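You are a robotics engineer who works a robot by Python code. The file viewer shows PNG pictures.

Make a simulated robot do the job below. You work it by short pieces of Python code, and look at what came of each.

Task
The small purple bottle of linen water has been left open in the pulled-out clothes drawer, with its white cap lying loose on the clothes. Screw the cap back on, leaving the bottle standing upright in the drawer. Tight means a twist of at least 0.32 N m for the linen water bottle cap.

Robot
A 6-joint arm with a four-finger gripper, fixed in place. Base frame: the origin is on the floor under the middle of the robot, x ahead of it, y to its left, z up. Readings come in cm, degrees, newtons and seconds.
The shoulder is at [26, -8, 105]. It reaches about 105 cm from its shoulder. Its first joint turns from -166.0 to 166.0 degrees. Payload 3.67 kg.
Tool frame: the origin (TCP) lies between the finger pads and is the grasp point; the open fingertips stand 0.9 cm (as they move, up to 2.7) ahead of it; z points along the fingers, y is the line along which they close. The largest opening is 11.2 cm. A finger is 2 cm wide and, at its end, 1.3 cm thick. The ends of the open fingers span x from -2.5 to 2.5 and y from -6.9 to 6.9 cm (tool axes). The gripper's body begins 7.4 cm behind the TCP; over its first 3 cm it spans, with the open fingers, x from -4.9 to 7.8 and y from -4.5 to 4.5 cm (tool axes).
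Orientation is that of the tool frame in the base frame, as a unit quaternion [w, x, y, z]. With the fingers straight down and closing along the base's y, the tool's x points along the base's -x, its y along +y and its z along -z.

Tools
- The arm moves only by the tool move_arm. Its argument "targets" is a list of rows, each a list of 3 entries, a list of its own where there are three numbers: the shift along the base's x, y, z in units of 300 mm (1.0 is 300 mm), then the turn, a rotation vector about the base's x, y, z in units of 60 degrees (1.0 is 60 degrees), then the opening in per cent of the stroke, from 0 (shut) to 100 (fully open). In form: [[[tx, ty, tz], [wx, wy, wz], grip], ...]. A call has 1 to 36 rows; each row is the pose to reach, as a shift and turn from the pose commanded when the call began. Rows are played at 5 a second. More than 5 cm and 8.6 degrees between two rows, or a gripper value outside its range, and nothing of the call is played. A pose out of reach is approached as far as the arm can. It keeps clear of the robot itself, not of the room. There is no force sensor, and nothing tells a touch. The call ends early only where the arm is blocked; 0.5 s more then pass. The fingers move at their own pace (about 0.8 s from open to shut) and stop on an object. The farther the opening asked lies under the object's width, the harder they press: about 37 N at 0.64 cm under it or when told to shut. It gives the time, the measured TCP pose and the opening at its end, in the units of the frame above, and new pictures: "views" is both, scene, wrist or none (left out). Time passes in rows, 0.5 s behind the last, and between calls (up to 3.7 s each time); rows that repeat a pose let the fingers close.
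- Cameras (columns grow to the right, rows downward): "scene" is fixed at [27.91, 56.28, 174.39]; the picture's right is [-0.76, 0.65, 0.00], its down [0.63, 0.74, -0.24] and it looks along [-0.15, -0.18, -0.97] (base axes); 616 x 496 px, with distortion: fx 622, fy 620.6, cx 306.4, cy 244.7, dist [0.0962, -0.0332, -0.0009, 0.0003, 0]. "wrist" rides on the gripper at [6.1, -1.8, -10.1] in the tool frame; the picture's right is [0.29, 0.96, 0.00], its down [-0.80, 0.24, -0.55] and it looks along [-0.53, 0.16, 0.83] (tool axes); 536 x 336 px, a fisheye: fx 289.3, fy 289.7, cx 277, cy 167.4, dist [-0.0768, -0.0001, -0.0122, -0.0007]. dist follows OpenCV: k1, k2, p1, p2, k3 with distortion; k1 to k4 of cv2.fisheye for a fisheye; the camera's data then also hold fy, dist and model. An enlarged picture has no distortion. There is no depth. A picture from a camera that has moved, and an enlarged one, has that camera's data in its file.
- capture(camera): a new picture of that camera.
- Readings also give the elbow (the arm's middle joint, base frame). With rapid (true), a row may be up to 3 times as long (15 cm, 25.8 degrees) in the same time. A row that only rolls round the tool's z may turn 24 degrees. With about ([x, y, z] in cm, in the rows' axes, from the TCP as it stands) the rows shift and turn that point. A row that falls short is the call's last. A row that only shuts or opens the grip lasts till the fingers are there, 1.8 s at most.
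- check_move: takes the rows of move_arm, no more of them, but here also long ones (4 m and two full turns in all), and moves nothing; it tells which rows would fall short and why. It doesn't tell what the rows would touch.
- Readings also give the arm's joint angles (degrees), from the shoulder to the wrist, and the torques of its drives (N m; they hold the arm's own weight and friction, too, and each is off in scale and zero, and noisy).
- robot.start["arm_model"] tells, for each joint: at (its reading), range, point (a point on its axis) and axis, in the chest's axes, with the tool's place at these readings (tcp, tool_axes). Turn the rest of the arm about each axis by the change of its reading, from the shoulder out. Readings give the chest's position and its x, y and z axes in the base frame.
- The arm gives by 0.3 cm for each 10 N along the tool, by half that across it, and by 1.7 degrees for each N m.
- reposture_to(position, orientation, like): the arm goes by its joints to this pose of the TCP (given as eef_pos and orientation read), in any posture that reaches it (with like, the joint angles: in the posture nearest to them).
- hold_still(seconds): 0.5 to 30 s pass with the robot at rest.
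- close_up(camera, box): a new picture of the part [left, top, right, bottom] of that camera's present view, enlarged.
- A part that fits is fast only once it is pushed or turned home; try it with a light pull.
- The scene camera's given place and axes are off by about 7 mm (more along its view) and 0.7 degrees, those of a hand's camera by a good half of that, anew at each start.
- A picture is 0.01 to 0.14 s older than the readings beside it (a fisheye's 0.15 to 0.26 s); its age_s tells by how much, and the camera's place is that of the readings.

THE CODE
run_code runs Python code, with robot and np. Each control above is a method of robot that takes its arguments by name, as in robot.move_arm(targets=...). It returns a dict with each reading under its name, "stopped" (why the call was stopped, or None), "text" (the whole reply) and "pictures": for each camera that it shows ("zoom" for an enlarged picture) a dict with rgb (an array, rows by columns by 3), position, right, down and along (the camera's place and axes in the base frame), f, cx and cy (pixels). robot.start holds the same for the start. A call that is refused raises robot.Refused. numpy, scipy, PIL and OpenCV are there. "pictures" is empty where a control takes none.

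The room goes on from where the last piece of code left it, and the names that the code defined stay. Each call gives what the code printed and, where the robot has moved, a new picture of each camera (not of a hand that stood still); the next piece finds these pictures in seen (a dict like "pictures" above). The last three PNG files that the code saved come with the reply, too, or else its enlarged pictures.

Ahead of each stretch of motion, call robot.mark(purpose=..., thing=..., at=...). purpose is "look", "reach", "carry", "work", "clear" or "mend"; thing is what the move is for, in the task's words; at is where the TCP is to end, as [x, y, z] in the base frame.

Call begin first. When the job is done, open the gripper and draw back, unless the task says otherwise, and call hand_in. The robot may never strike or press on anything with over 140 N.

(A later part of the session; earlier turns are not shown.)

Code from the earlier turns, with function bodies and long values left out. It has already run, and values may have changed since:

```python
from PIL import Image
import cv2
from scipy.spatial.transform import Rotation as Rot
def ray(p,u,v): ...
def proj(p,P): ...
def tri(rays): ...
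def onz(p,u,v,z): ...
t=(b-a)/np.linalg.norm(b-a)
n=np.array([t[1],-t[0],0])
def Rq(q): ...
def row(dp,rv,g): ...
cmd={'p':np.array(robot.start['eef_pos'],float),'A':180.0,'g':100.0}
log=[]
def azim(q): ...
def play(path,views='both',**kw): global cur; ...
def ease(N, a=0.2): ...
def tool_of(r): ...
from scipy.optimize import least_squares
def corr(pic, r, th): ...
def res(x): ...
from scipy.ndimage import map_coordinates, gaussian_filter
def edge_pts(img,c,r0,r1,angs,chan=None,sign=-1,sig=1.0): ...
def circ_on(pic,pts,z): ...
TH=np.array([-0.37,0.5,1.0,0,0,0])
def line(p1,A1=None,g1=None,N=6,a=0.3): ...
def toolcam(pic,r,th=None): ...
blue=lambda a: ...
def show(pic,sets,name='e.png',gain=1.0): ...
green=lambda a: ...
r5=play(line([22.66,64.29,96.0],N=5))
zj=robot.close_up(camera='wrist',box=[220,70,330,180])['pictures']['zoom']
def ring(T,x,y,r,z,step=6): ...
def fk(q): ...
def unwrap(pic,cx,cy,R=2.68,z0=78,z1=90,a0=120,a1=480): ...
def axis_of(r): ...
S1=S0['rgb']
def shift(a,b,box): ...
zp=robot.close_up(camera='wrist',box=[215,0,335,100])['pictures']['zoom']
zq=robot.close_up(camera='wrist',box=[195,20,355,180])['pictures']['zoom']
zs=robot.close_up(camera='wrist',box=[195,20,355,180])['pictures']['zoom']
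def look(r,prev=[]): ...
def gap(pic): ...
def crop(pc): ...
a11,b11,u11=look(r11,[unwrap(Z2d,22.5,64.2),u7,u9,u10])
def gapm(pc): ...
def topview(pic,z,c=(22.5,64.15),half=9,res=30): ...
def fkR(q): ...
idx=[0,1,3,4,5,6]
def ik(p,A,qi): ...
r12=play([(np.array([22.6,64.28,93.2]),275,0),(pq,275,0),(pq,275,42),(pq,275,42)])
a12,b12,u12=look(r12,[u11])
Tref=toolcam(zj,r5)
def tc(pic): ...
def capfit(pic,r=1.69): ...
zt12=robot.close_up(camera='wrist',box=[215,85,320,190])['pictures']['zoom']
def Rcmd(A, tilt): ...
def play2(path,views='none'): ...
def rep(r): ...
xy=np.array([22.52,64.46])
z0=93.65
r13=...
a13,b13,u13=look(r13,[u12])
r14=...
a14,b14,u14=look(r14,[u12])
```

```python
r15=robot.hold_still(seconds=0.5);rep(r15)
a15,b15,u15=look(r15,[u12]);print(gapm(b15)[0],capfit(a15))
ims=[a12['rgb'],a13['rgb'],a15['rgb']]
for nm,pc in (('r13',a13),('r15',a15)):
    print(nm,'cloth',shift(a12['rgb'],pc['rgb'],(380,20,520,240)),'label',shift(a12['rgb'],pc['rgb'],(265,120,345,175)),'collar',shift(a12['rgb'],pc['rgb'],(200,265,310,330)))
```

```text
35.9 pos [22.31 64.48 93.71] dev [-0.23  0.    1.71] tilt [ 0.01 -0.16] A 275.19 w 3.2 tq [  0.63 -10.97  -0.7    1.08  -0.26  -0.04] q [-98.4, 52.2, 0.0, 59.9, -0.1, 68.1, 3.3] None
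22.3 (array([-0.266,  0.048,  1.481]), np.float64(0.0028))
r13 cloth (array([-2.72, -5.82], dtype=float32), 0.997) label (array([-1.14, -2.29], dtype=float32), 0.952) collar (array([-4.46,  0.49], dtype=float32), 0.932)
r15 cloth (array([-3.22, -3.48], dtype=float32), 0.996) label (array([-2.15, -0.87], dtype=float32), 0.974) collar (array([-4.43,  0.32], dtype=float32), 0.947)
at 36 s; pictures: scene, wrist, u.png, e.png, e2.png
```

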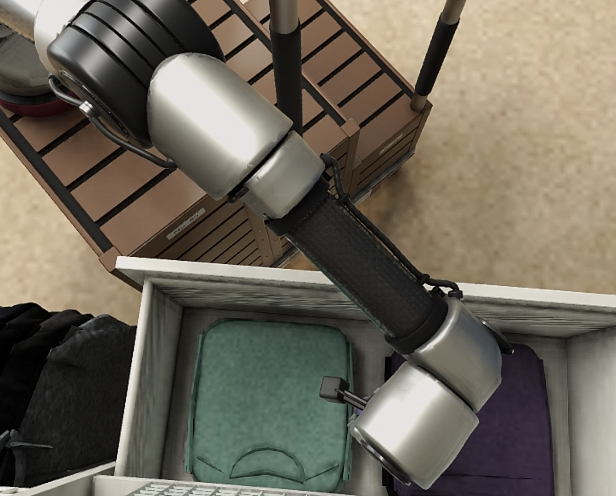

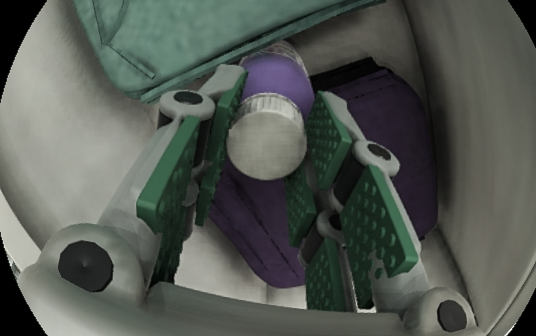

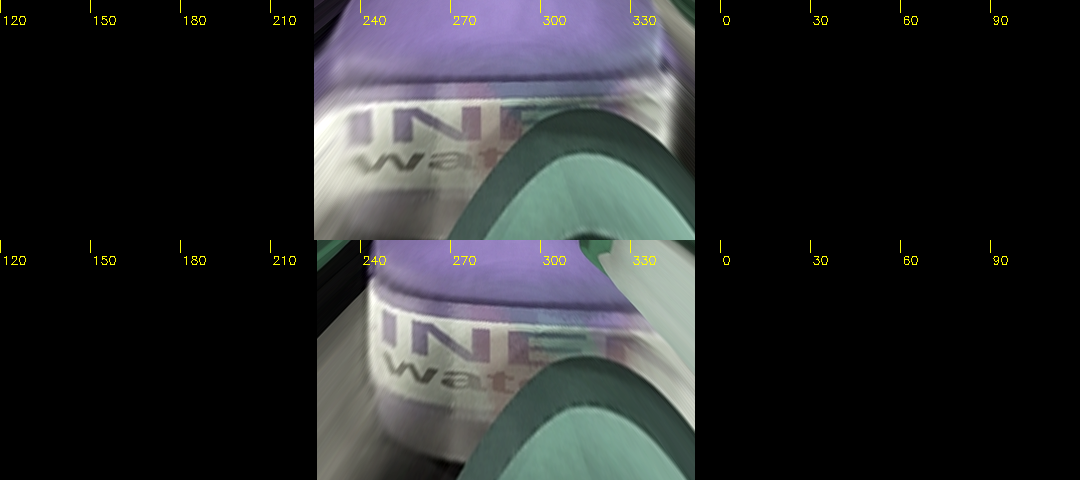

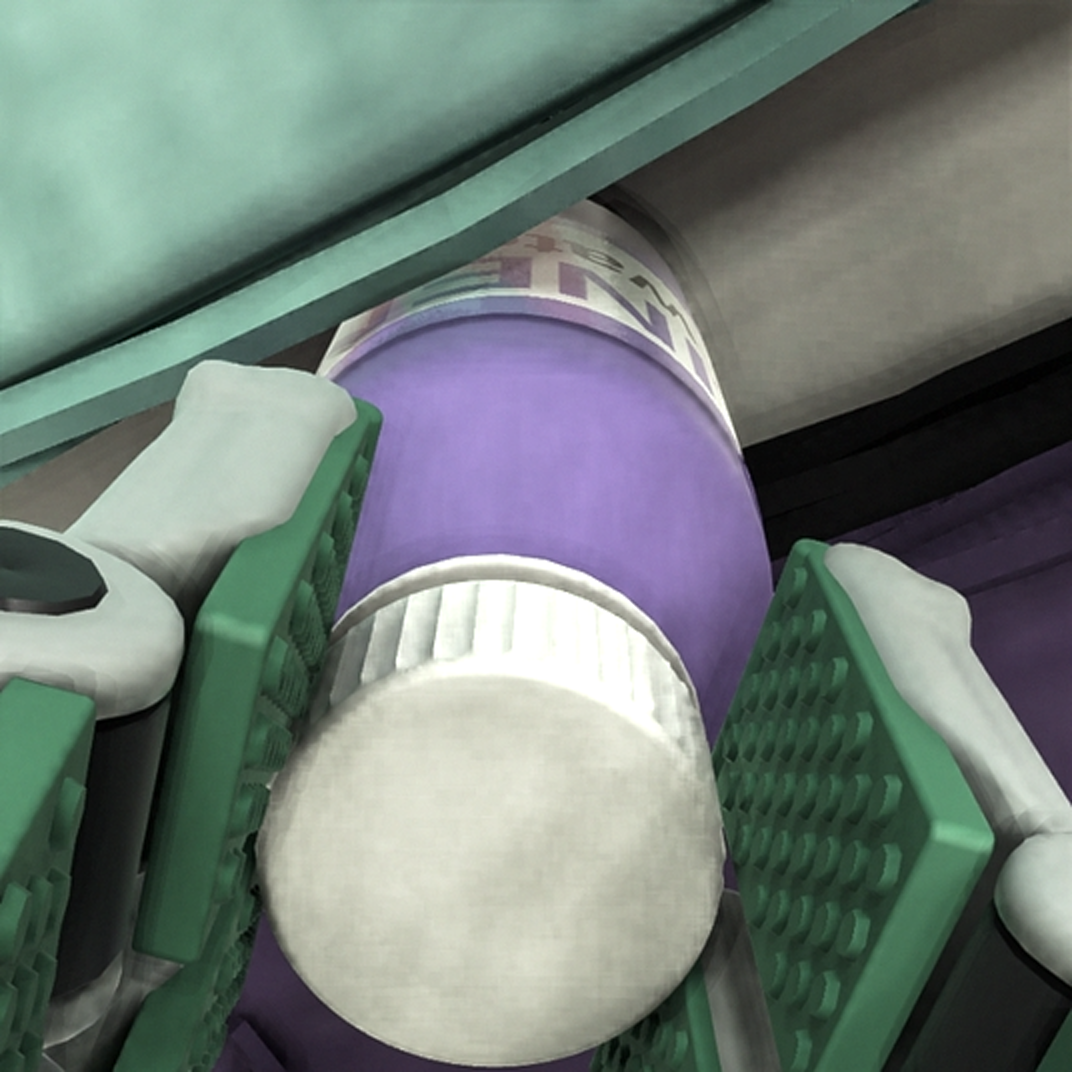

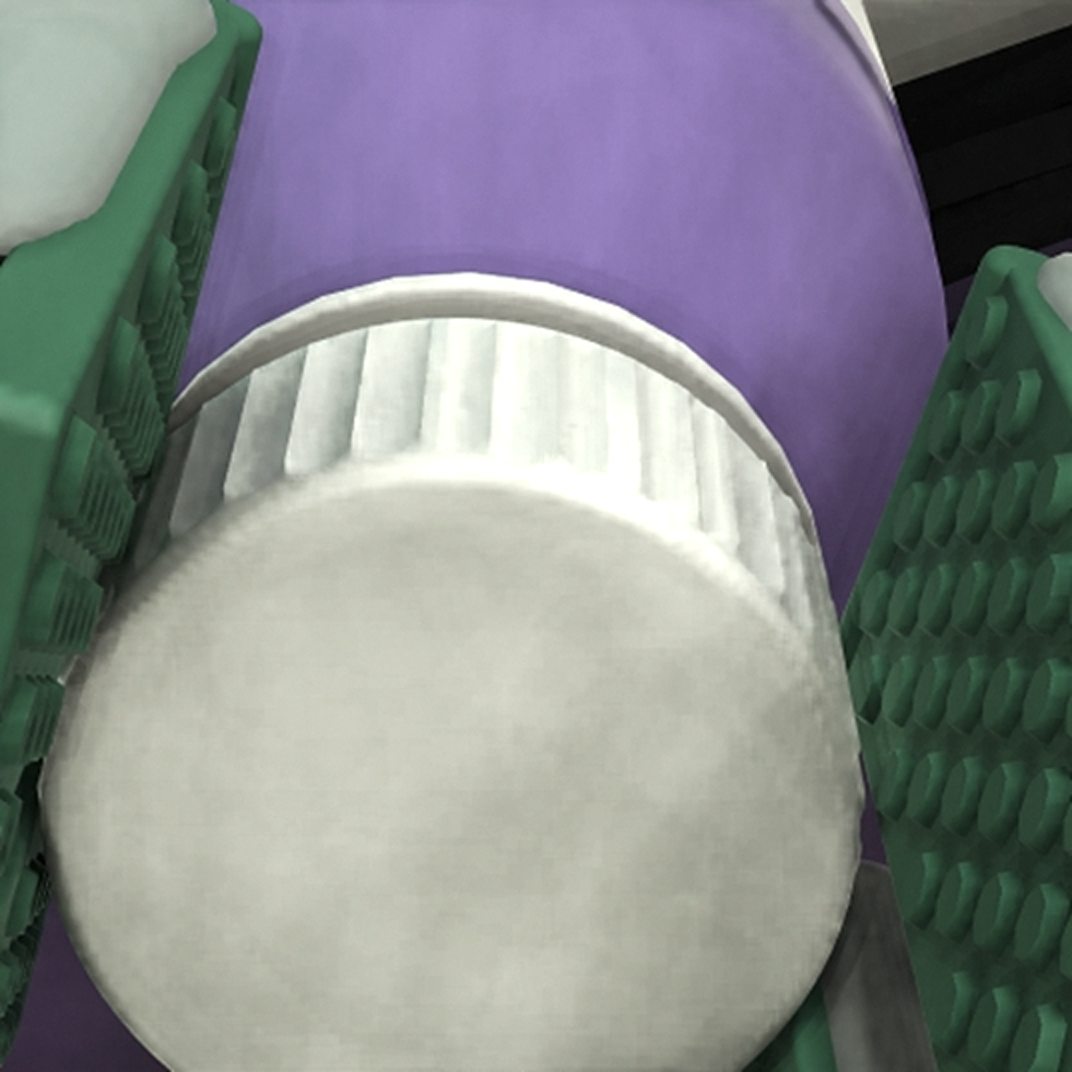

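```python
def turn(dA,N,dz=0.0,tilt=None,dxy=(0,0)):
    p0=cmd['p'].copy();A0=cmd['A'];t0=cmd['tilt'].copy();t1=t0 if tilt is None else np.array(tilt,float)
    r=play2([(p0+np.r_[dxy,dz]*s,A0-dA*s,0,t0+(t1-t0)*s) for s in ease(N,0.2)])
    h=robot.hold_still(seconds=0.5);rep(h);return h
def unwrapT(pic,cx=-0.2,cy=0.06,R=2.68,a0=-90,a1=60):
    # label in the tool frame: angles are clockwise from above
    T=tc(pic);az=np.radians(np.arange(a0,a1,1/6));zz=np.arange(5,15,0.05)
    AA,ZZ=np.meshgrid(az,zz)
    uv=proj(T,np.c_[cx+R*np.cos(AA.ravel()),cy+R*np.sin(AA.ravel()),ZZ.ravel()]).astype(np.float32)
    im=cv2.remap(pic['rgb'],uv[:,0].reshape(AA.shape),uv[:,1].reshape(AA.shape),cv2.INTER_CUBIC)
    im=np.clip(im*1.3,0,255).astype(np.uint8)
    for a in range(a0,a1,10):
        cv2.line(im,((a-a0)*6,0),((a-a0)*6,12),(255,255,0),1);cv2.putText(im,str(a),((a-a0)*6+2,24),0,0.4,(255,255,0),1)
    return im
def look2(prev):
    a=robot.close_up(camera='wrist',box=[195,20,355,180])['pictures']['zoom']
    b=robot.close_up(camera='wrist',box=[225,70,325,170])['pictures']['zoom']
    Image.fromarray(np.vstack([unwrapT(x) for x in prev+[a]])).save('u.png');show(a,[],'e.png',1.4)
    print('gap',gapm(b)[0],'cap',capfit(a));return a,b
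r16=turn(14,5,dz=-0.02)
a16,b16=look2([a15])
```

```text
37.2 pos [22.29 64.54 93.7 ] dev [-0.25  0.06  1.72] tilt [ 0.07 -0.09] A 261.65 w 3.17 tq [ 1.93 -9.7   1.64  0.83  0.2   0.  ] q [-98.4, 52.3, 0.0, 59.7, -0.1, 68.1, 16.8] None
37.7 pos [22.29 64.54 93.7 ] dev [-0.25  0.06  1.72] tilt [ 0.07 -0.09] A 261.56 w 3.17 tq [  1.38 -10.45   1.72   0.54   0.21   0.08] q [-98.4, 52.3, 0.0, 59.7, -0.1, 68.1, 17.0] None
gap 21.75 cap (array([-0.267,  0.05 ,  1.49 ]), np.float64(0.0027))
at 38 s; pictures: scene, wrist, u.png, e.png
```

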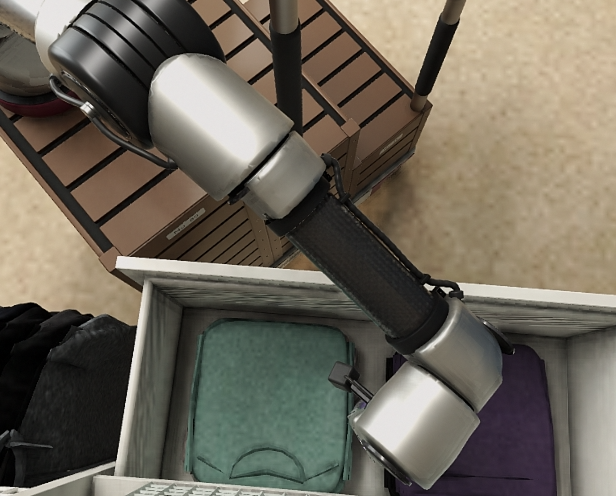

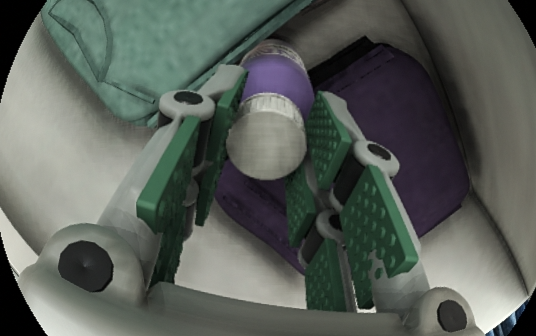

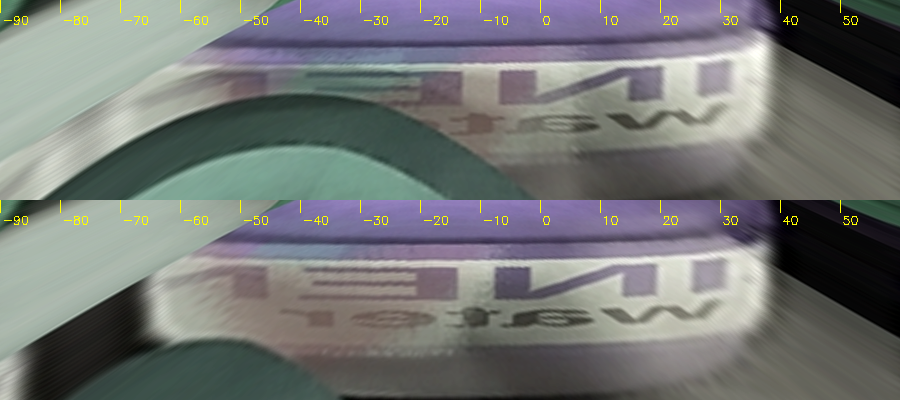

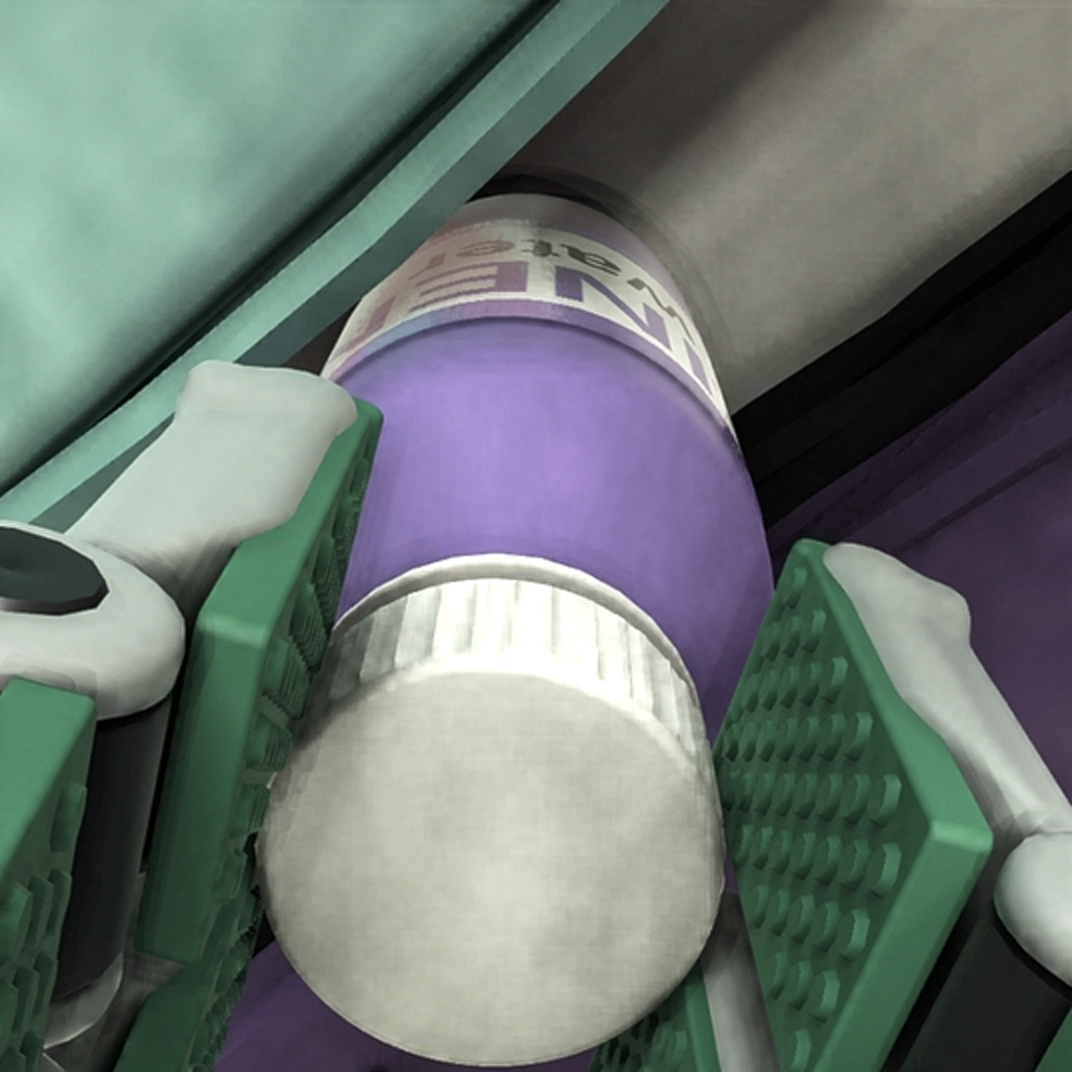

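```python
for i in range(3):
    h=robot.hold_still(seconds=0.5);rep(h)
Sx=robot.capture(camera='scene')['pictures']['scene']['rgb']
print('purple',shift(S1,Sx,(520,440,565,490)),shift(S1,Sx,(515,335,555,380)),'green',shift(S1,Sx,(215,430,315,480)))
sL=robot.close_up(camera='scene',box=[120,270,380,496])['pictures']['zoom']
sR=robot.close_up(camera='scene',box=[360,280,616,496])['pictures']['zoom']
W16=robot.capture(camera='wrist')['pictures']['wrist'];r16=h
show(sL,[],'e.png',1.3);show(sR,[],'e2.png',1.6)
Image.fromarray(np.clip((W16['rgb']/255.)**0.7*280,0,255).astype(np.uint8)).resize((1340,840),Image.LANCZOS).save('w.png')
```

```text
38.2 pos [22.29 64.55 93.7 ] dev [-0.25  0.07  1.72] tilt [-0.01 -0.16] A 261.4 w 3.17 tq [ 0.94 -9.87  1.35  0.53  0.21  0.  ] q [-98.4, 52.3, 0.0, 59.7, -0.1, 68.1, 17.0] None
38.7 pos [22.3  64.55 93.7 ] dev [-0.24  0.07  1.72] tilt [-0.01 -0.16] A 261.4 w 3.17 tq [  1.34 -10.63   1.2    0.59   0.23  -0.04] q [-98.4, 52.3, 0.0, 59.7, -0.1, 68.1, 17.1] None
39.2 pos [22.3  64.55 93.7 ] dev [-0.24  0.07  1.72] tilt [-0.01 -0.16] A 261.24 w 3.17 tq [ 1.84 -9.26  0.92  0.6   0.06  0.02] q [-98.4, 52.3, 0.0, 59.7, -0.1, 68.1, 17.1] None
purple (array([5.08, 1.95], dtype=float32), 0.981) (array([3.12, 0.96], dtype=float32), 0.989) green (array([0.1 , 0.28], dtype=float32), 0.94)
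at 39 s; pictures: scene, wrist, e.png, e2.png, w.png
```

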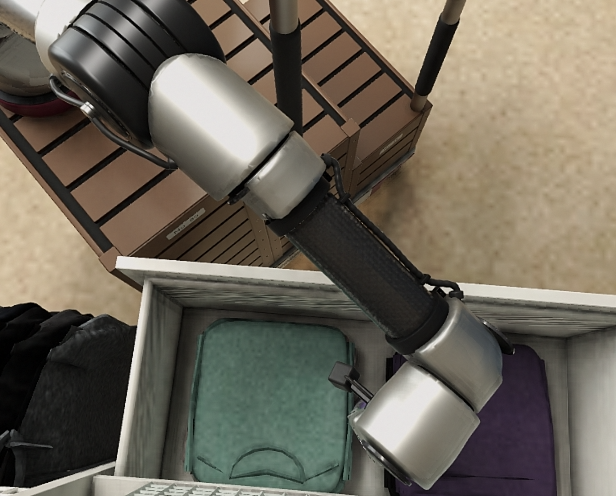

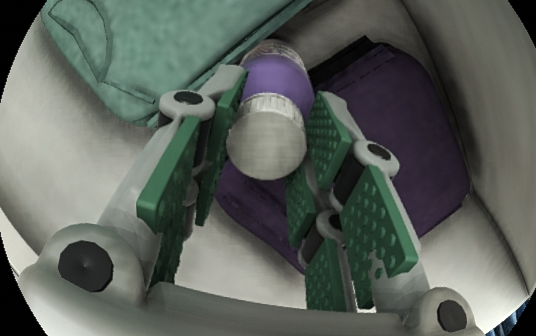

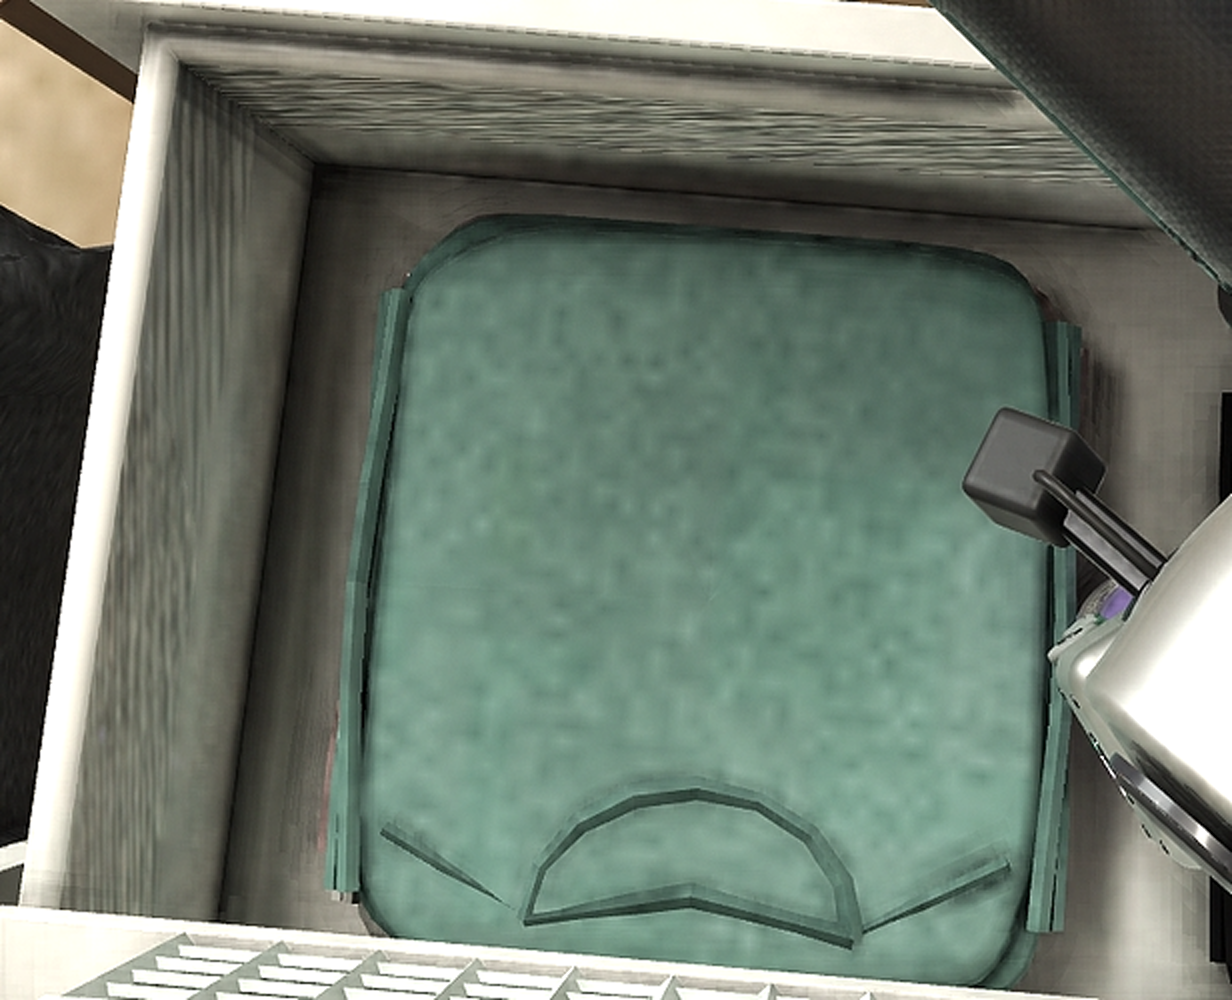

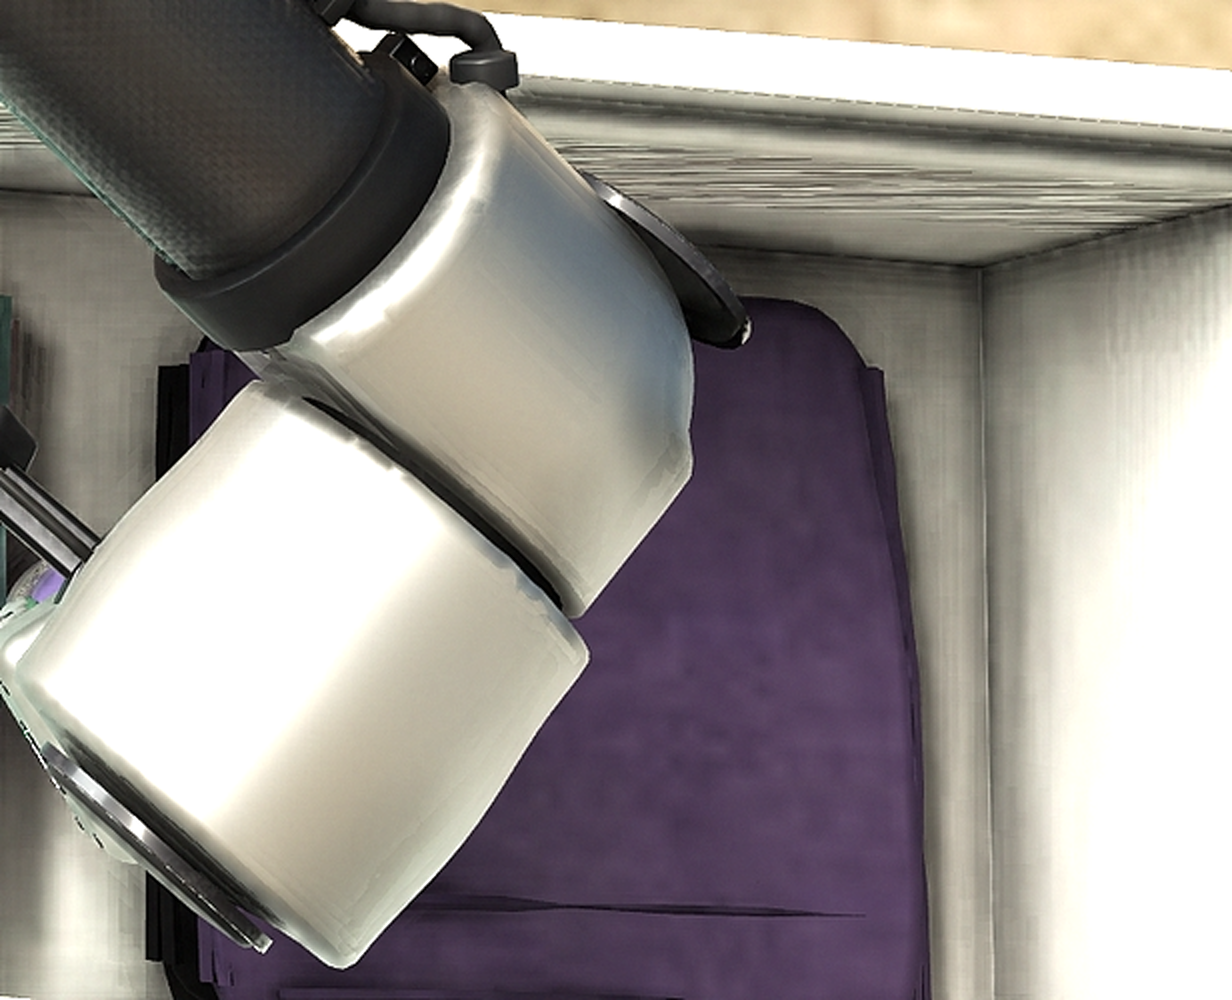

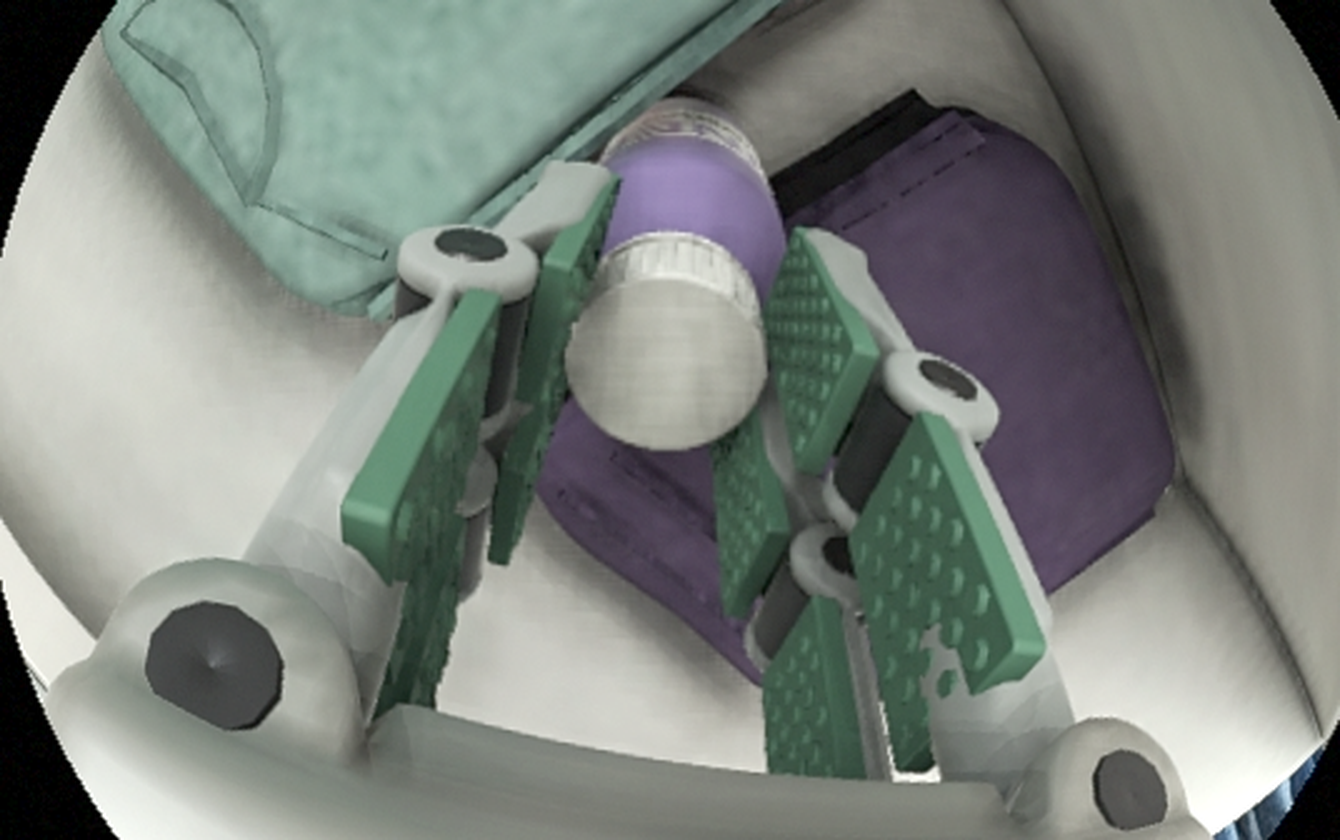

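```python
import os
print(os.getcwd(),sorted(os.listdir('.')))
def basefit(pic,c,r0,r1,angs,z,sign=-1):
    e=edge_pts(pic['rgb'],c,r0,r1,angs,chan=green,sign=sign);return e,circ_on(tc(pic),e,z)
zb16=robot.close_up(camera='wrist',box=[225,20,325,120])['pictures']['zoom']
T=tc(zb16)
sets=[(ring(T,-0.2,0.06,2.68,z,4),col) for z,col in ((16.5,(255,0,0)),(9,(0,255,0)))]
show(zb16,sets,'e.png',1.3)
T=tc(zp)
show(zp,[(ring(T,-0.1,0.06,2.68,z,4),col) for z,col in ((16.7,(255,0,0)),(9.2,(0,255,0)))],'e2.png',1.5)
```

```text
/workdir/runs/start0 ['.link', '.mark', '.new', '.shown', 'a.png', 'b.png', 'e.png', 'e2.png', 'g.png', 'now.json', 'pics', 'printed.txt', 's.png', 'u.png', 'w.png', 'z2.png', 'zc.png', 'zd.png']
at 39 s; pictures: e.png, e2.png
```

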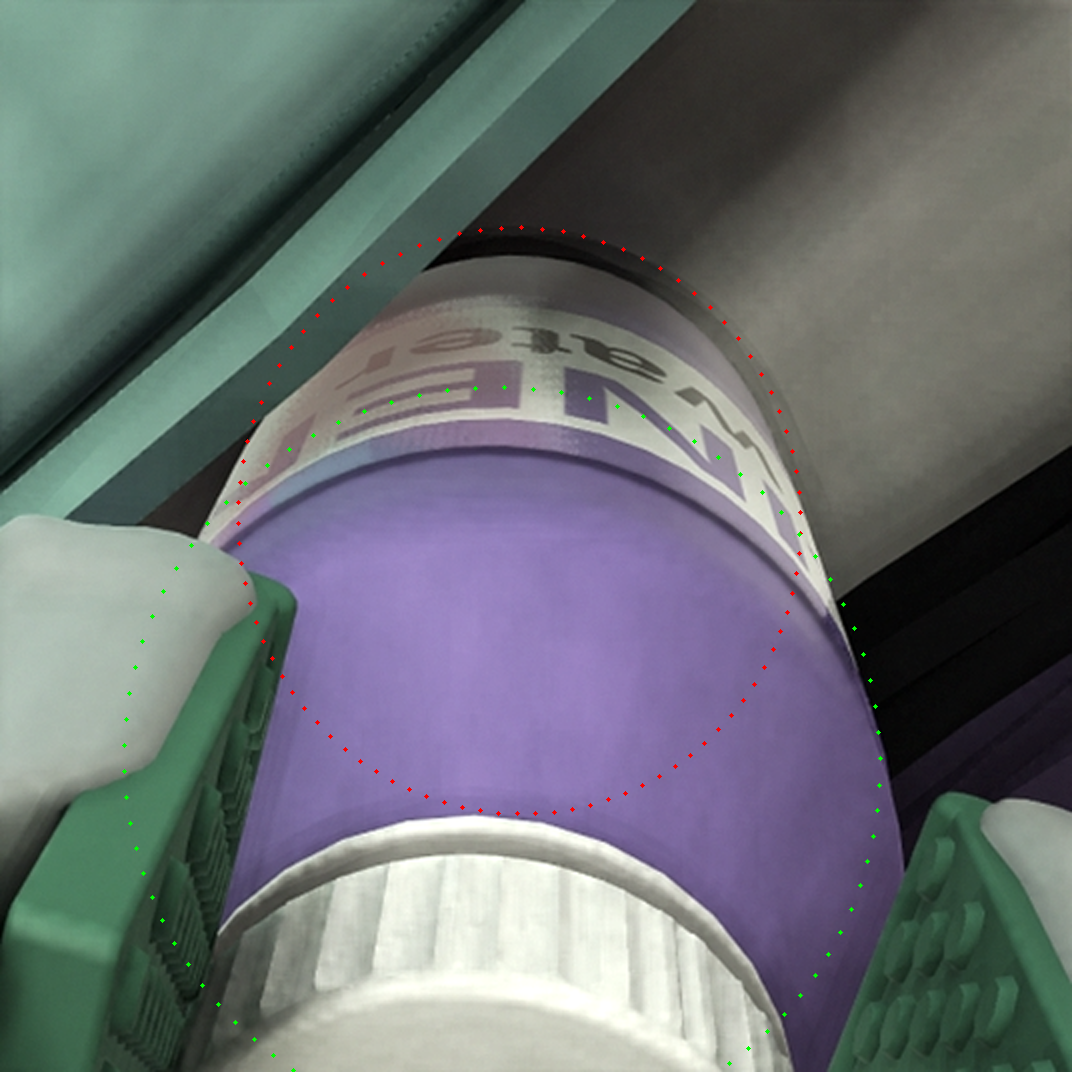

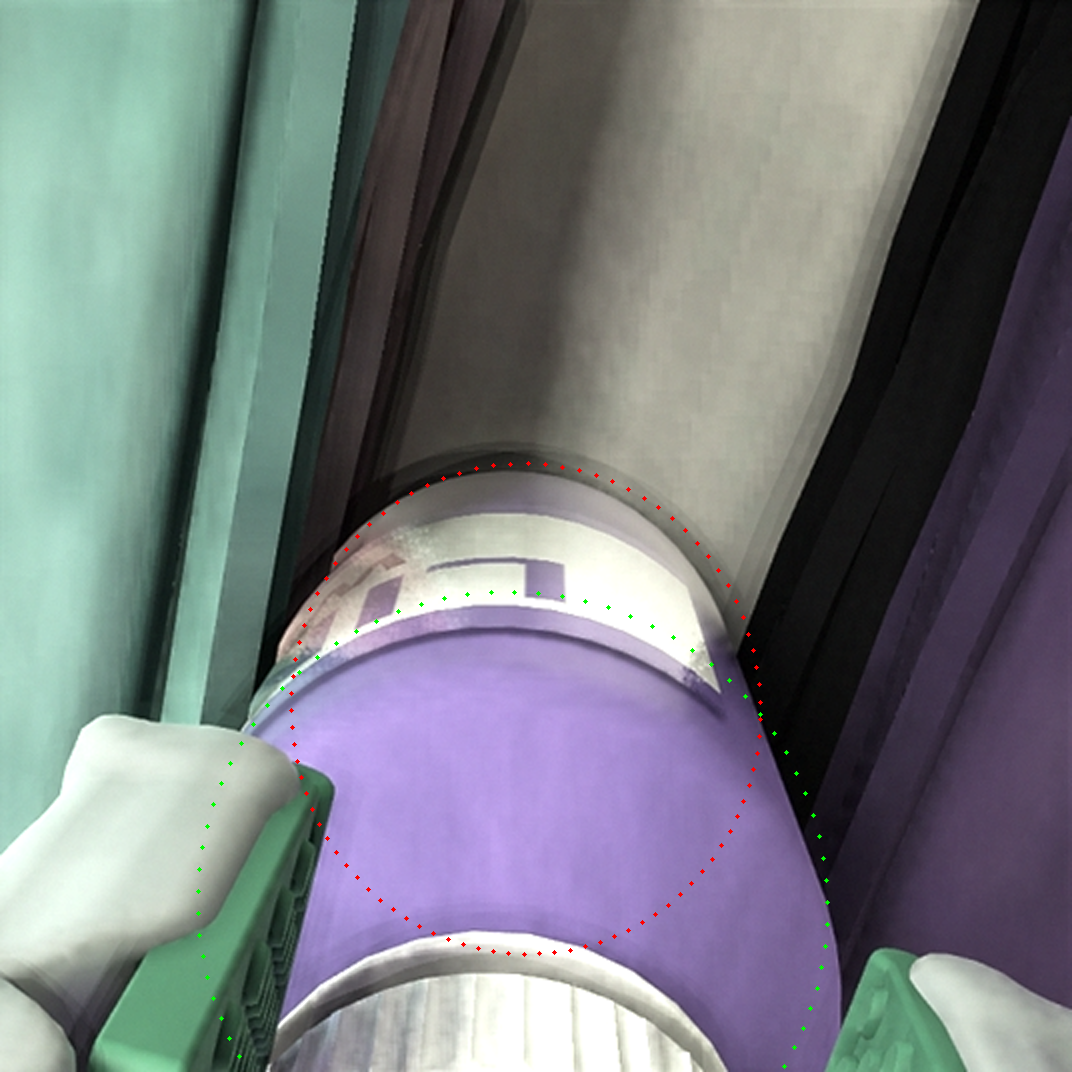

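```python
print(sorted(os.listdir('pics'))[-60:])
```

```text
['060_scene.json', '060_scene.png', '060_wrist.json', '060_wrist.png', '061_zoom.json', '061_zoom.png', '062_zoom.json', '062_zoom.png', '063_scene.json', '063_scene.png', '063_wrist.json', '063_wrist.png', '064_zoom.json', '064_zoom.png', '066_zoom.json', '066_zoom.png', '067_zoom.json', '067_zoom.png', '068_scene.json', '068_scene.png', '068_wrist.json', '068_wrist.png', '070_zoom.json', '070_zoom.png', '071_zoom.json', '071_zoom.png', '072_scene.json', '072_scene.png', '072_wrist.json', '072_wrist.png', '074_zoom.json', '074_zoom.png', '075_zoom.json', '075_zoom.png', '076_scene.json', '076_scene.png', '076_wrist.json', '076_wrist.png', '079_zoom.json', '079_zoom.png', '080_zoom.json', '080_zoom.png', '081_scene.json', '081_scene.png', '081_wrist.json', '081_wrist.png', '085_scene.json', '085_scene.png', '086_zoom.json', '086_zoom.png', '087_zoom.json', '087_zoom.png', '088_wrist.json', '088_wrist.png', '089_scene.json', '089_scene.png', '089_wrist.json', '089_wrist.png', '090_zoom.json', '090_zoom.png']
at 39 s; pictures: none, as the robot has not moved
```

```python
def ld(nm): return np.array(Image.open('pics/'+nm+'.png').convert('RGB'))
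for k in ('063','068','072','076','081','089'):
    S=ld(k+'_scene');print(k,'purple',shift(S1,S,(520,440,565,490))[0],'green',shift(S1,S,(215,430,315,480))[0],'drawer',shift(S1,S,(110,250,190,320))[0])
W12=dict(r12['pictures']['wrist'])
def depth_model(pic,uv):
    out=[]
    for u,v in uv:
        o,d=ray(pic,u,v);best=None
        cand=[]
        for z,(t0,t1,n0,n1) in ((85,(2.8,26.3,48.5,72.5)),(82,(32,56,48.5,72.5)),(77,(-1,61,47,100))):
            if d[2]<0:
                k=(z-o[2])/d[2];P=o+k*d
                if t0<P@t<t1 and n0<P@n<n1: cand.append(k)
        for nn,c0 in ((n,47.2),(t,0.),(t,60.5)):
            k=(c0-o@nn)/(d@nn)
            if k>0: cand.append(k)
        out.append(o+min(cand)*d)
    return np.array(out)
def direct(picA,imgB,x0=np.zeros(6)):
    # photometric alignment of the surroundings; returns the camera's shift (cm) and turn (deg) in the base frame
    A=picA['rgb'];mask=np.zeros(A.shape[:2],np.uint8);cv2.circle(mask,(268,168),262,1,-1)
    cv2.fillPoly(mask,[np.array([[0,336],[0,262],[60,215],[90,200],[120,85],[200,50],[245,38],[300,35],[325,85],[365,90],[428,150],[445,280],[490,290],[490,336]])],0)
    mask[:4]=0;mask[-4:]=0
    def hp(im):
        g=np.log(im.astype(float).mean(2)+15);return gaussian_filter(g,1.0)-gaussian_filter(g,5)
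    a=hp(A);b=hp(imgB);gy,gx=np.gradient(a);m=(np.hypot(gx,gy)>0.012)&(cv2.erode(mask,np.ones((7,7),np.uint8))>0)
    vv,uu=np.nonzero(m);P=depth_model(picA,np.c_[uu,vv].astype(float));av=a[vv,uu]
    def f(x):
        q=dict(picA);R=Rot.from_rotvec(np.radians(x[3:])).as_matrix();q['position']=picA['position']+x[:3]
        for k in('right','down','along'): q[k]=R@picA[k]
        uv=proj(q,P);return map_coordinates(b,[uv[:,1],uv[:,0]],order=3,mode='nearest')-av
    def fz(x): return f(x-1)
    s=least_squares(fz,x0+1,loss='soft_l1',f_scale=0.01,diff_step=0.005);x=s.x-1
    q=dict(picA);R=Rot.from_rotvec(np.radians(x[3:])).as_matrix();q['position']=picA['position']+x[:3]
    for k in('right','down','along'): q[k]=R@picA[k]
    q['rgb']=imgB
    return x,q,len(uu),np.std(s.fun)
def orth(pic):
    q=dict(pic);M=np.array([q['right'],q['down'],q['along']]);U_,_,V_=np.linalg.svd(M);M=U_@V_
    q['right'],q['down'],q['along']=M;return q
WA=orth(corr(W12,r12,TH))
def toworld(q,Ptool):
    c=np.array([(Ptool-Tref['position'])@Tref[k] for k in('right','down','along')])
    return q['position']+c@np.array([q['right'],q['down'],q['along']])
for nm,img,zz in (('063 free',ld('063_wrist'),a12),('060 r11',ld('060_wrist') ,a11),('076 r15',ld('076_wrist'),a15)):
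    x,q,nn_,sd=direct(WA,img)
    print(nm,x.round(3),nn_,round(sd,4),'cap',toworld(q,capfit(zz)[0]).round(3))
```

```text
063 purple [3.01 1.61] green [0.1  0.12] drawer [-0.1   0.15]
068 purple [3.02 1.61] green [0.11 0.15] drawer [-0.09  0.12]
072 purple [3.09 1.53] green [0.1  0.15] drawer [-0.09  0.14]
076 purple [3.   1.32] green [0.1  0.17] drawer [-0.08  0.15]
081 purple [5.1  1.98] green [0.07 0.2 ] drawer [-0.08  0.18]
089 purple [5.11 1.91] green [0.1  0.28] drawer [-0.08  0.23]
063 free [ 0.001 -0.    -0.001  0.002  0.002  0.002] 14586 0.0061 cap [22.383 64.395 92.252]
060 r11 [0. 0. 0. 0. 0. 0.] 14586 0.0 cap [22.413 64.498 91.886]
076 r15 [-0.248 -0.024  0.121  0.308 -0.45  -0.036] 14586 0.0363 cap [22.273 64.487 92.304]
at 39 s; pictures: none, as the robot has not moved
```

```python
RB=np.diag([1.,-1,-1])
def Rtool(A,tilt): return Rcmd(A,tilt).as_matrix()@RB
off=np.array([-0.1,0.0,0.05])
u=np.array([np.cos(np.radians(220)),np.sin(np.radians(220)),0]);bt=np.array([-0.28,0,16.55])
B0=np.array([22.34,64.78,77.08]);B1=B0-0.72*t
def pose(B,al,A,lift=0.0,d=0.0):
    tl=-u[:2]*al
    P1=B+2.6*u
    Rl=Rcmd(0,tl).as_matrix()
    p=P1+Rl@(-2.6*u)-Rtool(261,tl)@bt-off+[0,0,lift]
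    p=p-d*(np.array([0,0,1.])+0.055*u*al/9.5+np.array([-0.05,0.04,0]))
    return (p,A,0,tl+d*np.array([0.09,-0.65]))
print(cmd,pose(B0,0,261,d=1.67))
path=[pose(B0,0,261,d=0.9),pose(B0,0,261,d=0.1)]
for s in ease(7,0.25): path.append(pose(B0+(B1-B0)*min(1,1.2*s),9.5*s,261,lift=0.12))
path+=[pose(B1,9.5,261,d=x) for x in (0.3,0.9,1.35,1.5)]
for q in path: print(q[0].round(2),q[3].round(2))
R0=Rcmd(cmd['A'],cmd['tilt'])
print(robot.check_move(targets=[row(np.array(p)-cmd['p'],np.degrees((Rcmd(A,tl)*R0.inv()).as_rotvec()),g) for p,A,g,tl in path])['text'])
```

```text
{'p': array([22.54, 64.48, 91.98]), 'A': np.float64(261.0), 'g': 0, 'tilt': array([ 0.1 , -1.15])} (array([22.47969835, 64.43664726, 91.91      ]), 261, 0, array([ 0.1503, -1.0855]))
[22.44 64.47 92.68] [ 0.08 -0.59]
[22.4  64.5  93.48] [ 0.01 -0.06]
[22.32 64.37 93.72] [0.39 0.33]
[22.07 63.99 93.77] [1.57 1.32]
[21.79 63.54 93.82] [2.95 2.48]
[21.5  63.08 93.85] [4.33 3.63]
[21.22 62.63 93.87] [5.7  4.79]
[20.9  62.31 93.87] [6.88 5.78]
[20.79 62.22 93.87] [7.28 6.11]
[20.81 62.21 93.45] [7.3  5.91]
[20.87 62.21 92.85] [7.36 5.52]
[20.91 62.21 92.4 ] [7.4  5.23]
[20.92 62.21 92.25] [7.41 5.13]
every row is in reach
at 39 s; pictures: scene, wrist
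```

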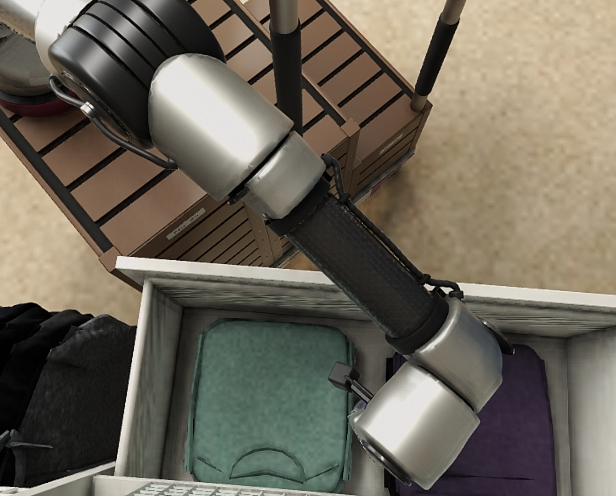

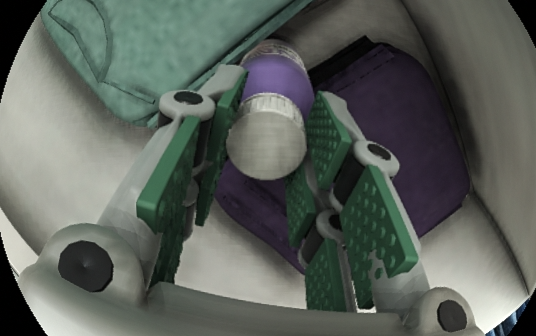

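```python
robot.mark(purpose='work',thing='wedge the linen water bottle against the clothes',at=[20.8,62.2,93.8])
r17=play2(path);r17=robot.hold_still(seconds=0.5);rep(r17)
a17,b17=look2([a15,a16])
S=robot.capture(camera='scene')['pictures']['scene']['rgb'];print('green',shift(S1,S,(215,430,315,480))[0],shift(S1,S,(190,312,260,350))[0],'purple',shift(S1,S,(520,440,565,490))[0],'drawer',shift(S1,S,(110,250,190,320))[0])
```

```text
42.3 pos [20.67 62.29 93.69] dev [-0.25  0.08  1.44] tilt [7.17 5.67] A 261.33 w 3.17 tq [  0.84 -12.69  -0.67   1.03   0.28  -0.05] q [-102.8, 45.6, 0.0, 75.0, -10.1, 55.9, 27.2] None
42.8 pos [20.68 62.29 93.69] dev [-0.24  0.08  1.44] tilt [7.17 5.67] A 261.33 w 3.17 tq [  0.88 -12.57  -1.29   0.93   0.33  -0.05] q [-102.8, 45.6, 0.0, 75.0, -10.1, 55.9, 27.2] None
gap 22.12 cap (array([-0.275,  0.052,  1.498]), np.float64(0.0028))
green [0.1  0.28] [-0.16  0.05] purple [5.21 2.35] drawer [-0.03  0.26]
at 43 s; pictures: scene, wrist, u.png, e.png
```

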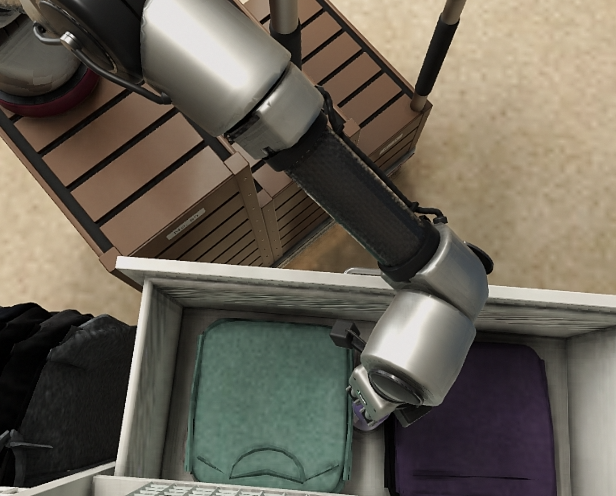

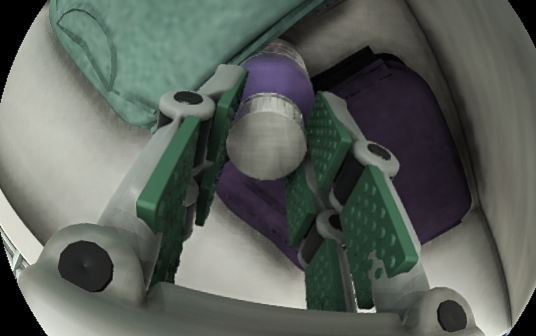

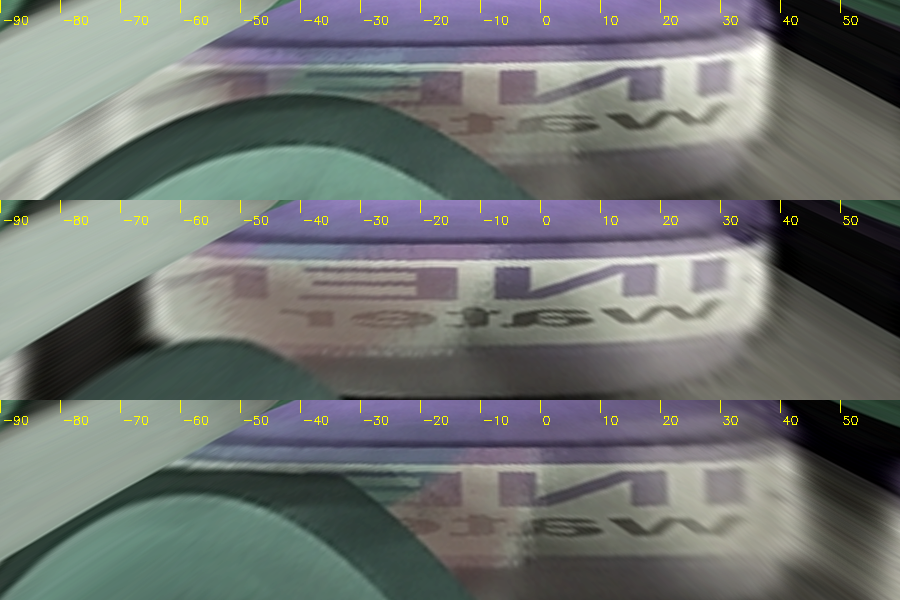

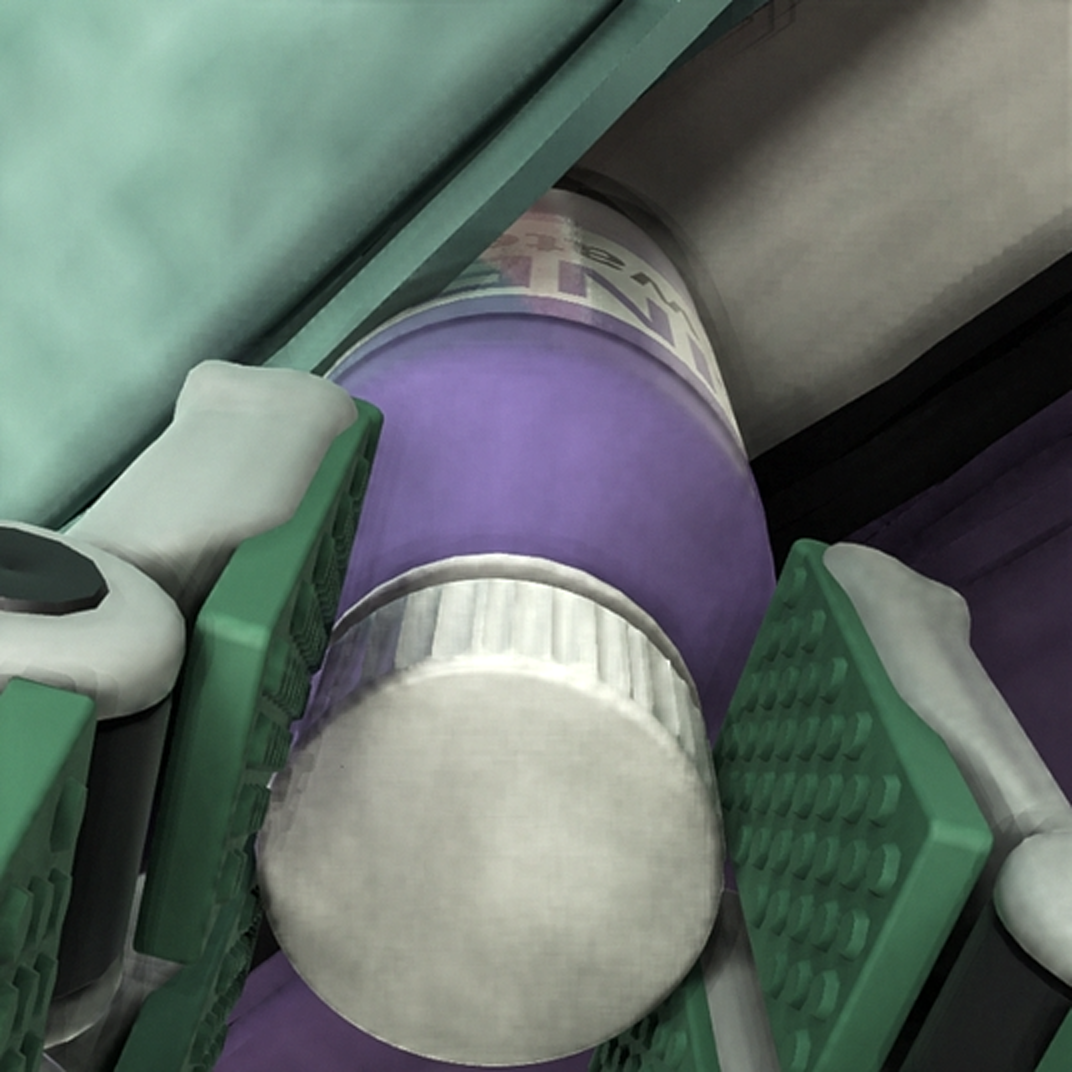

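```python
robot.mark(purpose='work',thing='screw the white cap tight',at=[20.7,62.3,93.7])
def stacks():
    S=robot.capture(camera='scene')['pictures']['scene']['rgb'];print('green',shift(S1,S,(215,430,315,480))[0],shift(S1,S,(190,312,260,350))[0],'purple',shift(S1,S,(520,440,565,490))[0],'drawer',shift(S1,S,(110,250,190,320))[0])
r18=turn(10,4)
a18,b18=look2([a17]);stacks()
```

```text
44.0 pos [20.7  62.26 93.68] dev [-0.22  0.05  1.43] tilt [7.69 5.53] A 251.84 w 3.17 tq [ -0.07 -12.26  -2.19   1.63   0.05   0.12] q [-102.9, 45.6, 0.0, 75.1, -10.6, 56.0, 37.1] None
44.5 pos [20.7  62.25 93.68] dev [-0.22  0.04  1.43] tilt [7.63 5.62] A 251.68 w 3.17 tq [ 3.100e-01 -1.232e+01 -2.290e+00  1.780e+00 -1.000e-02  0.000e+00] q [-102.9, 45.6, 0.0, 75.1, -10.6, 55.9, 37.3] None
gap 22.32 cap (array([-0.25 ,  0.044,  1.463]), np.float64(0.0037))
green [-0.7  -0.24] [-1.41 -0.28] purple [5.22 2.55] drawer [-0.05  0.27]
at 44 s; pictures: scene, wrist, u.png, e.png
```

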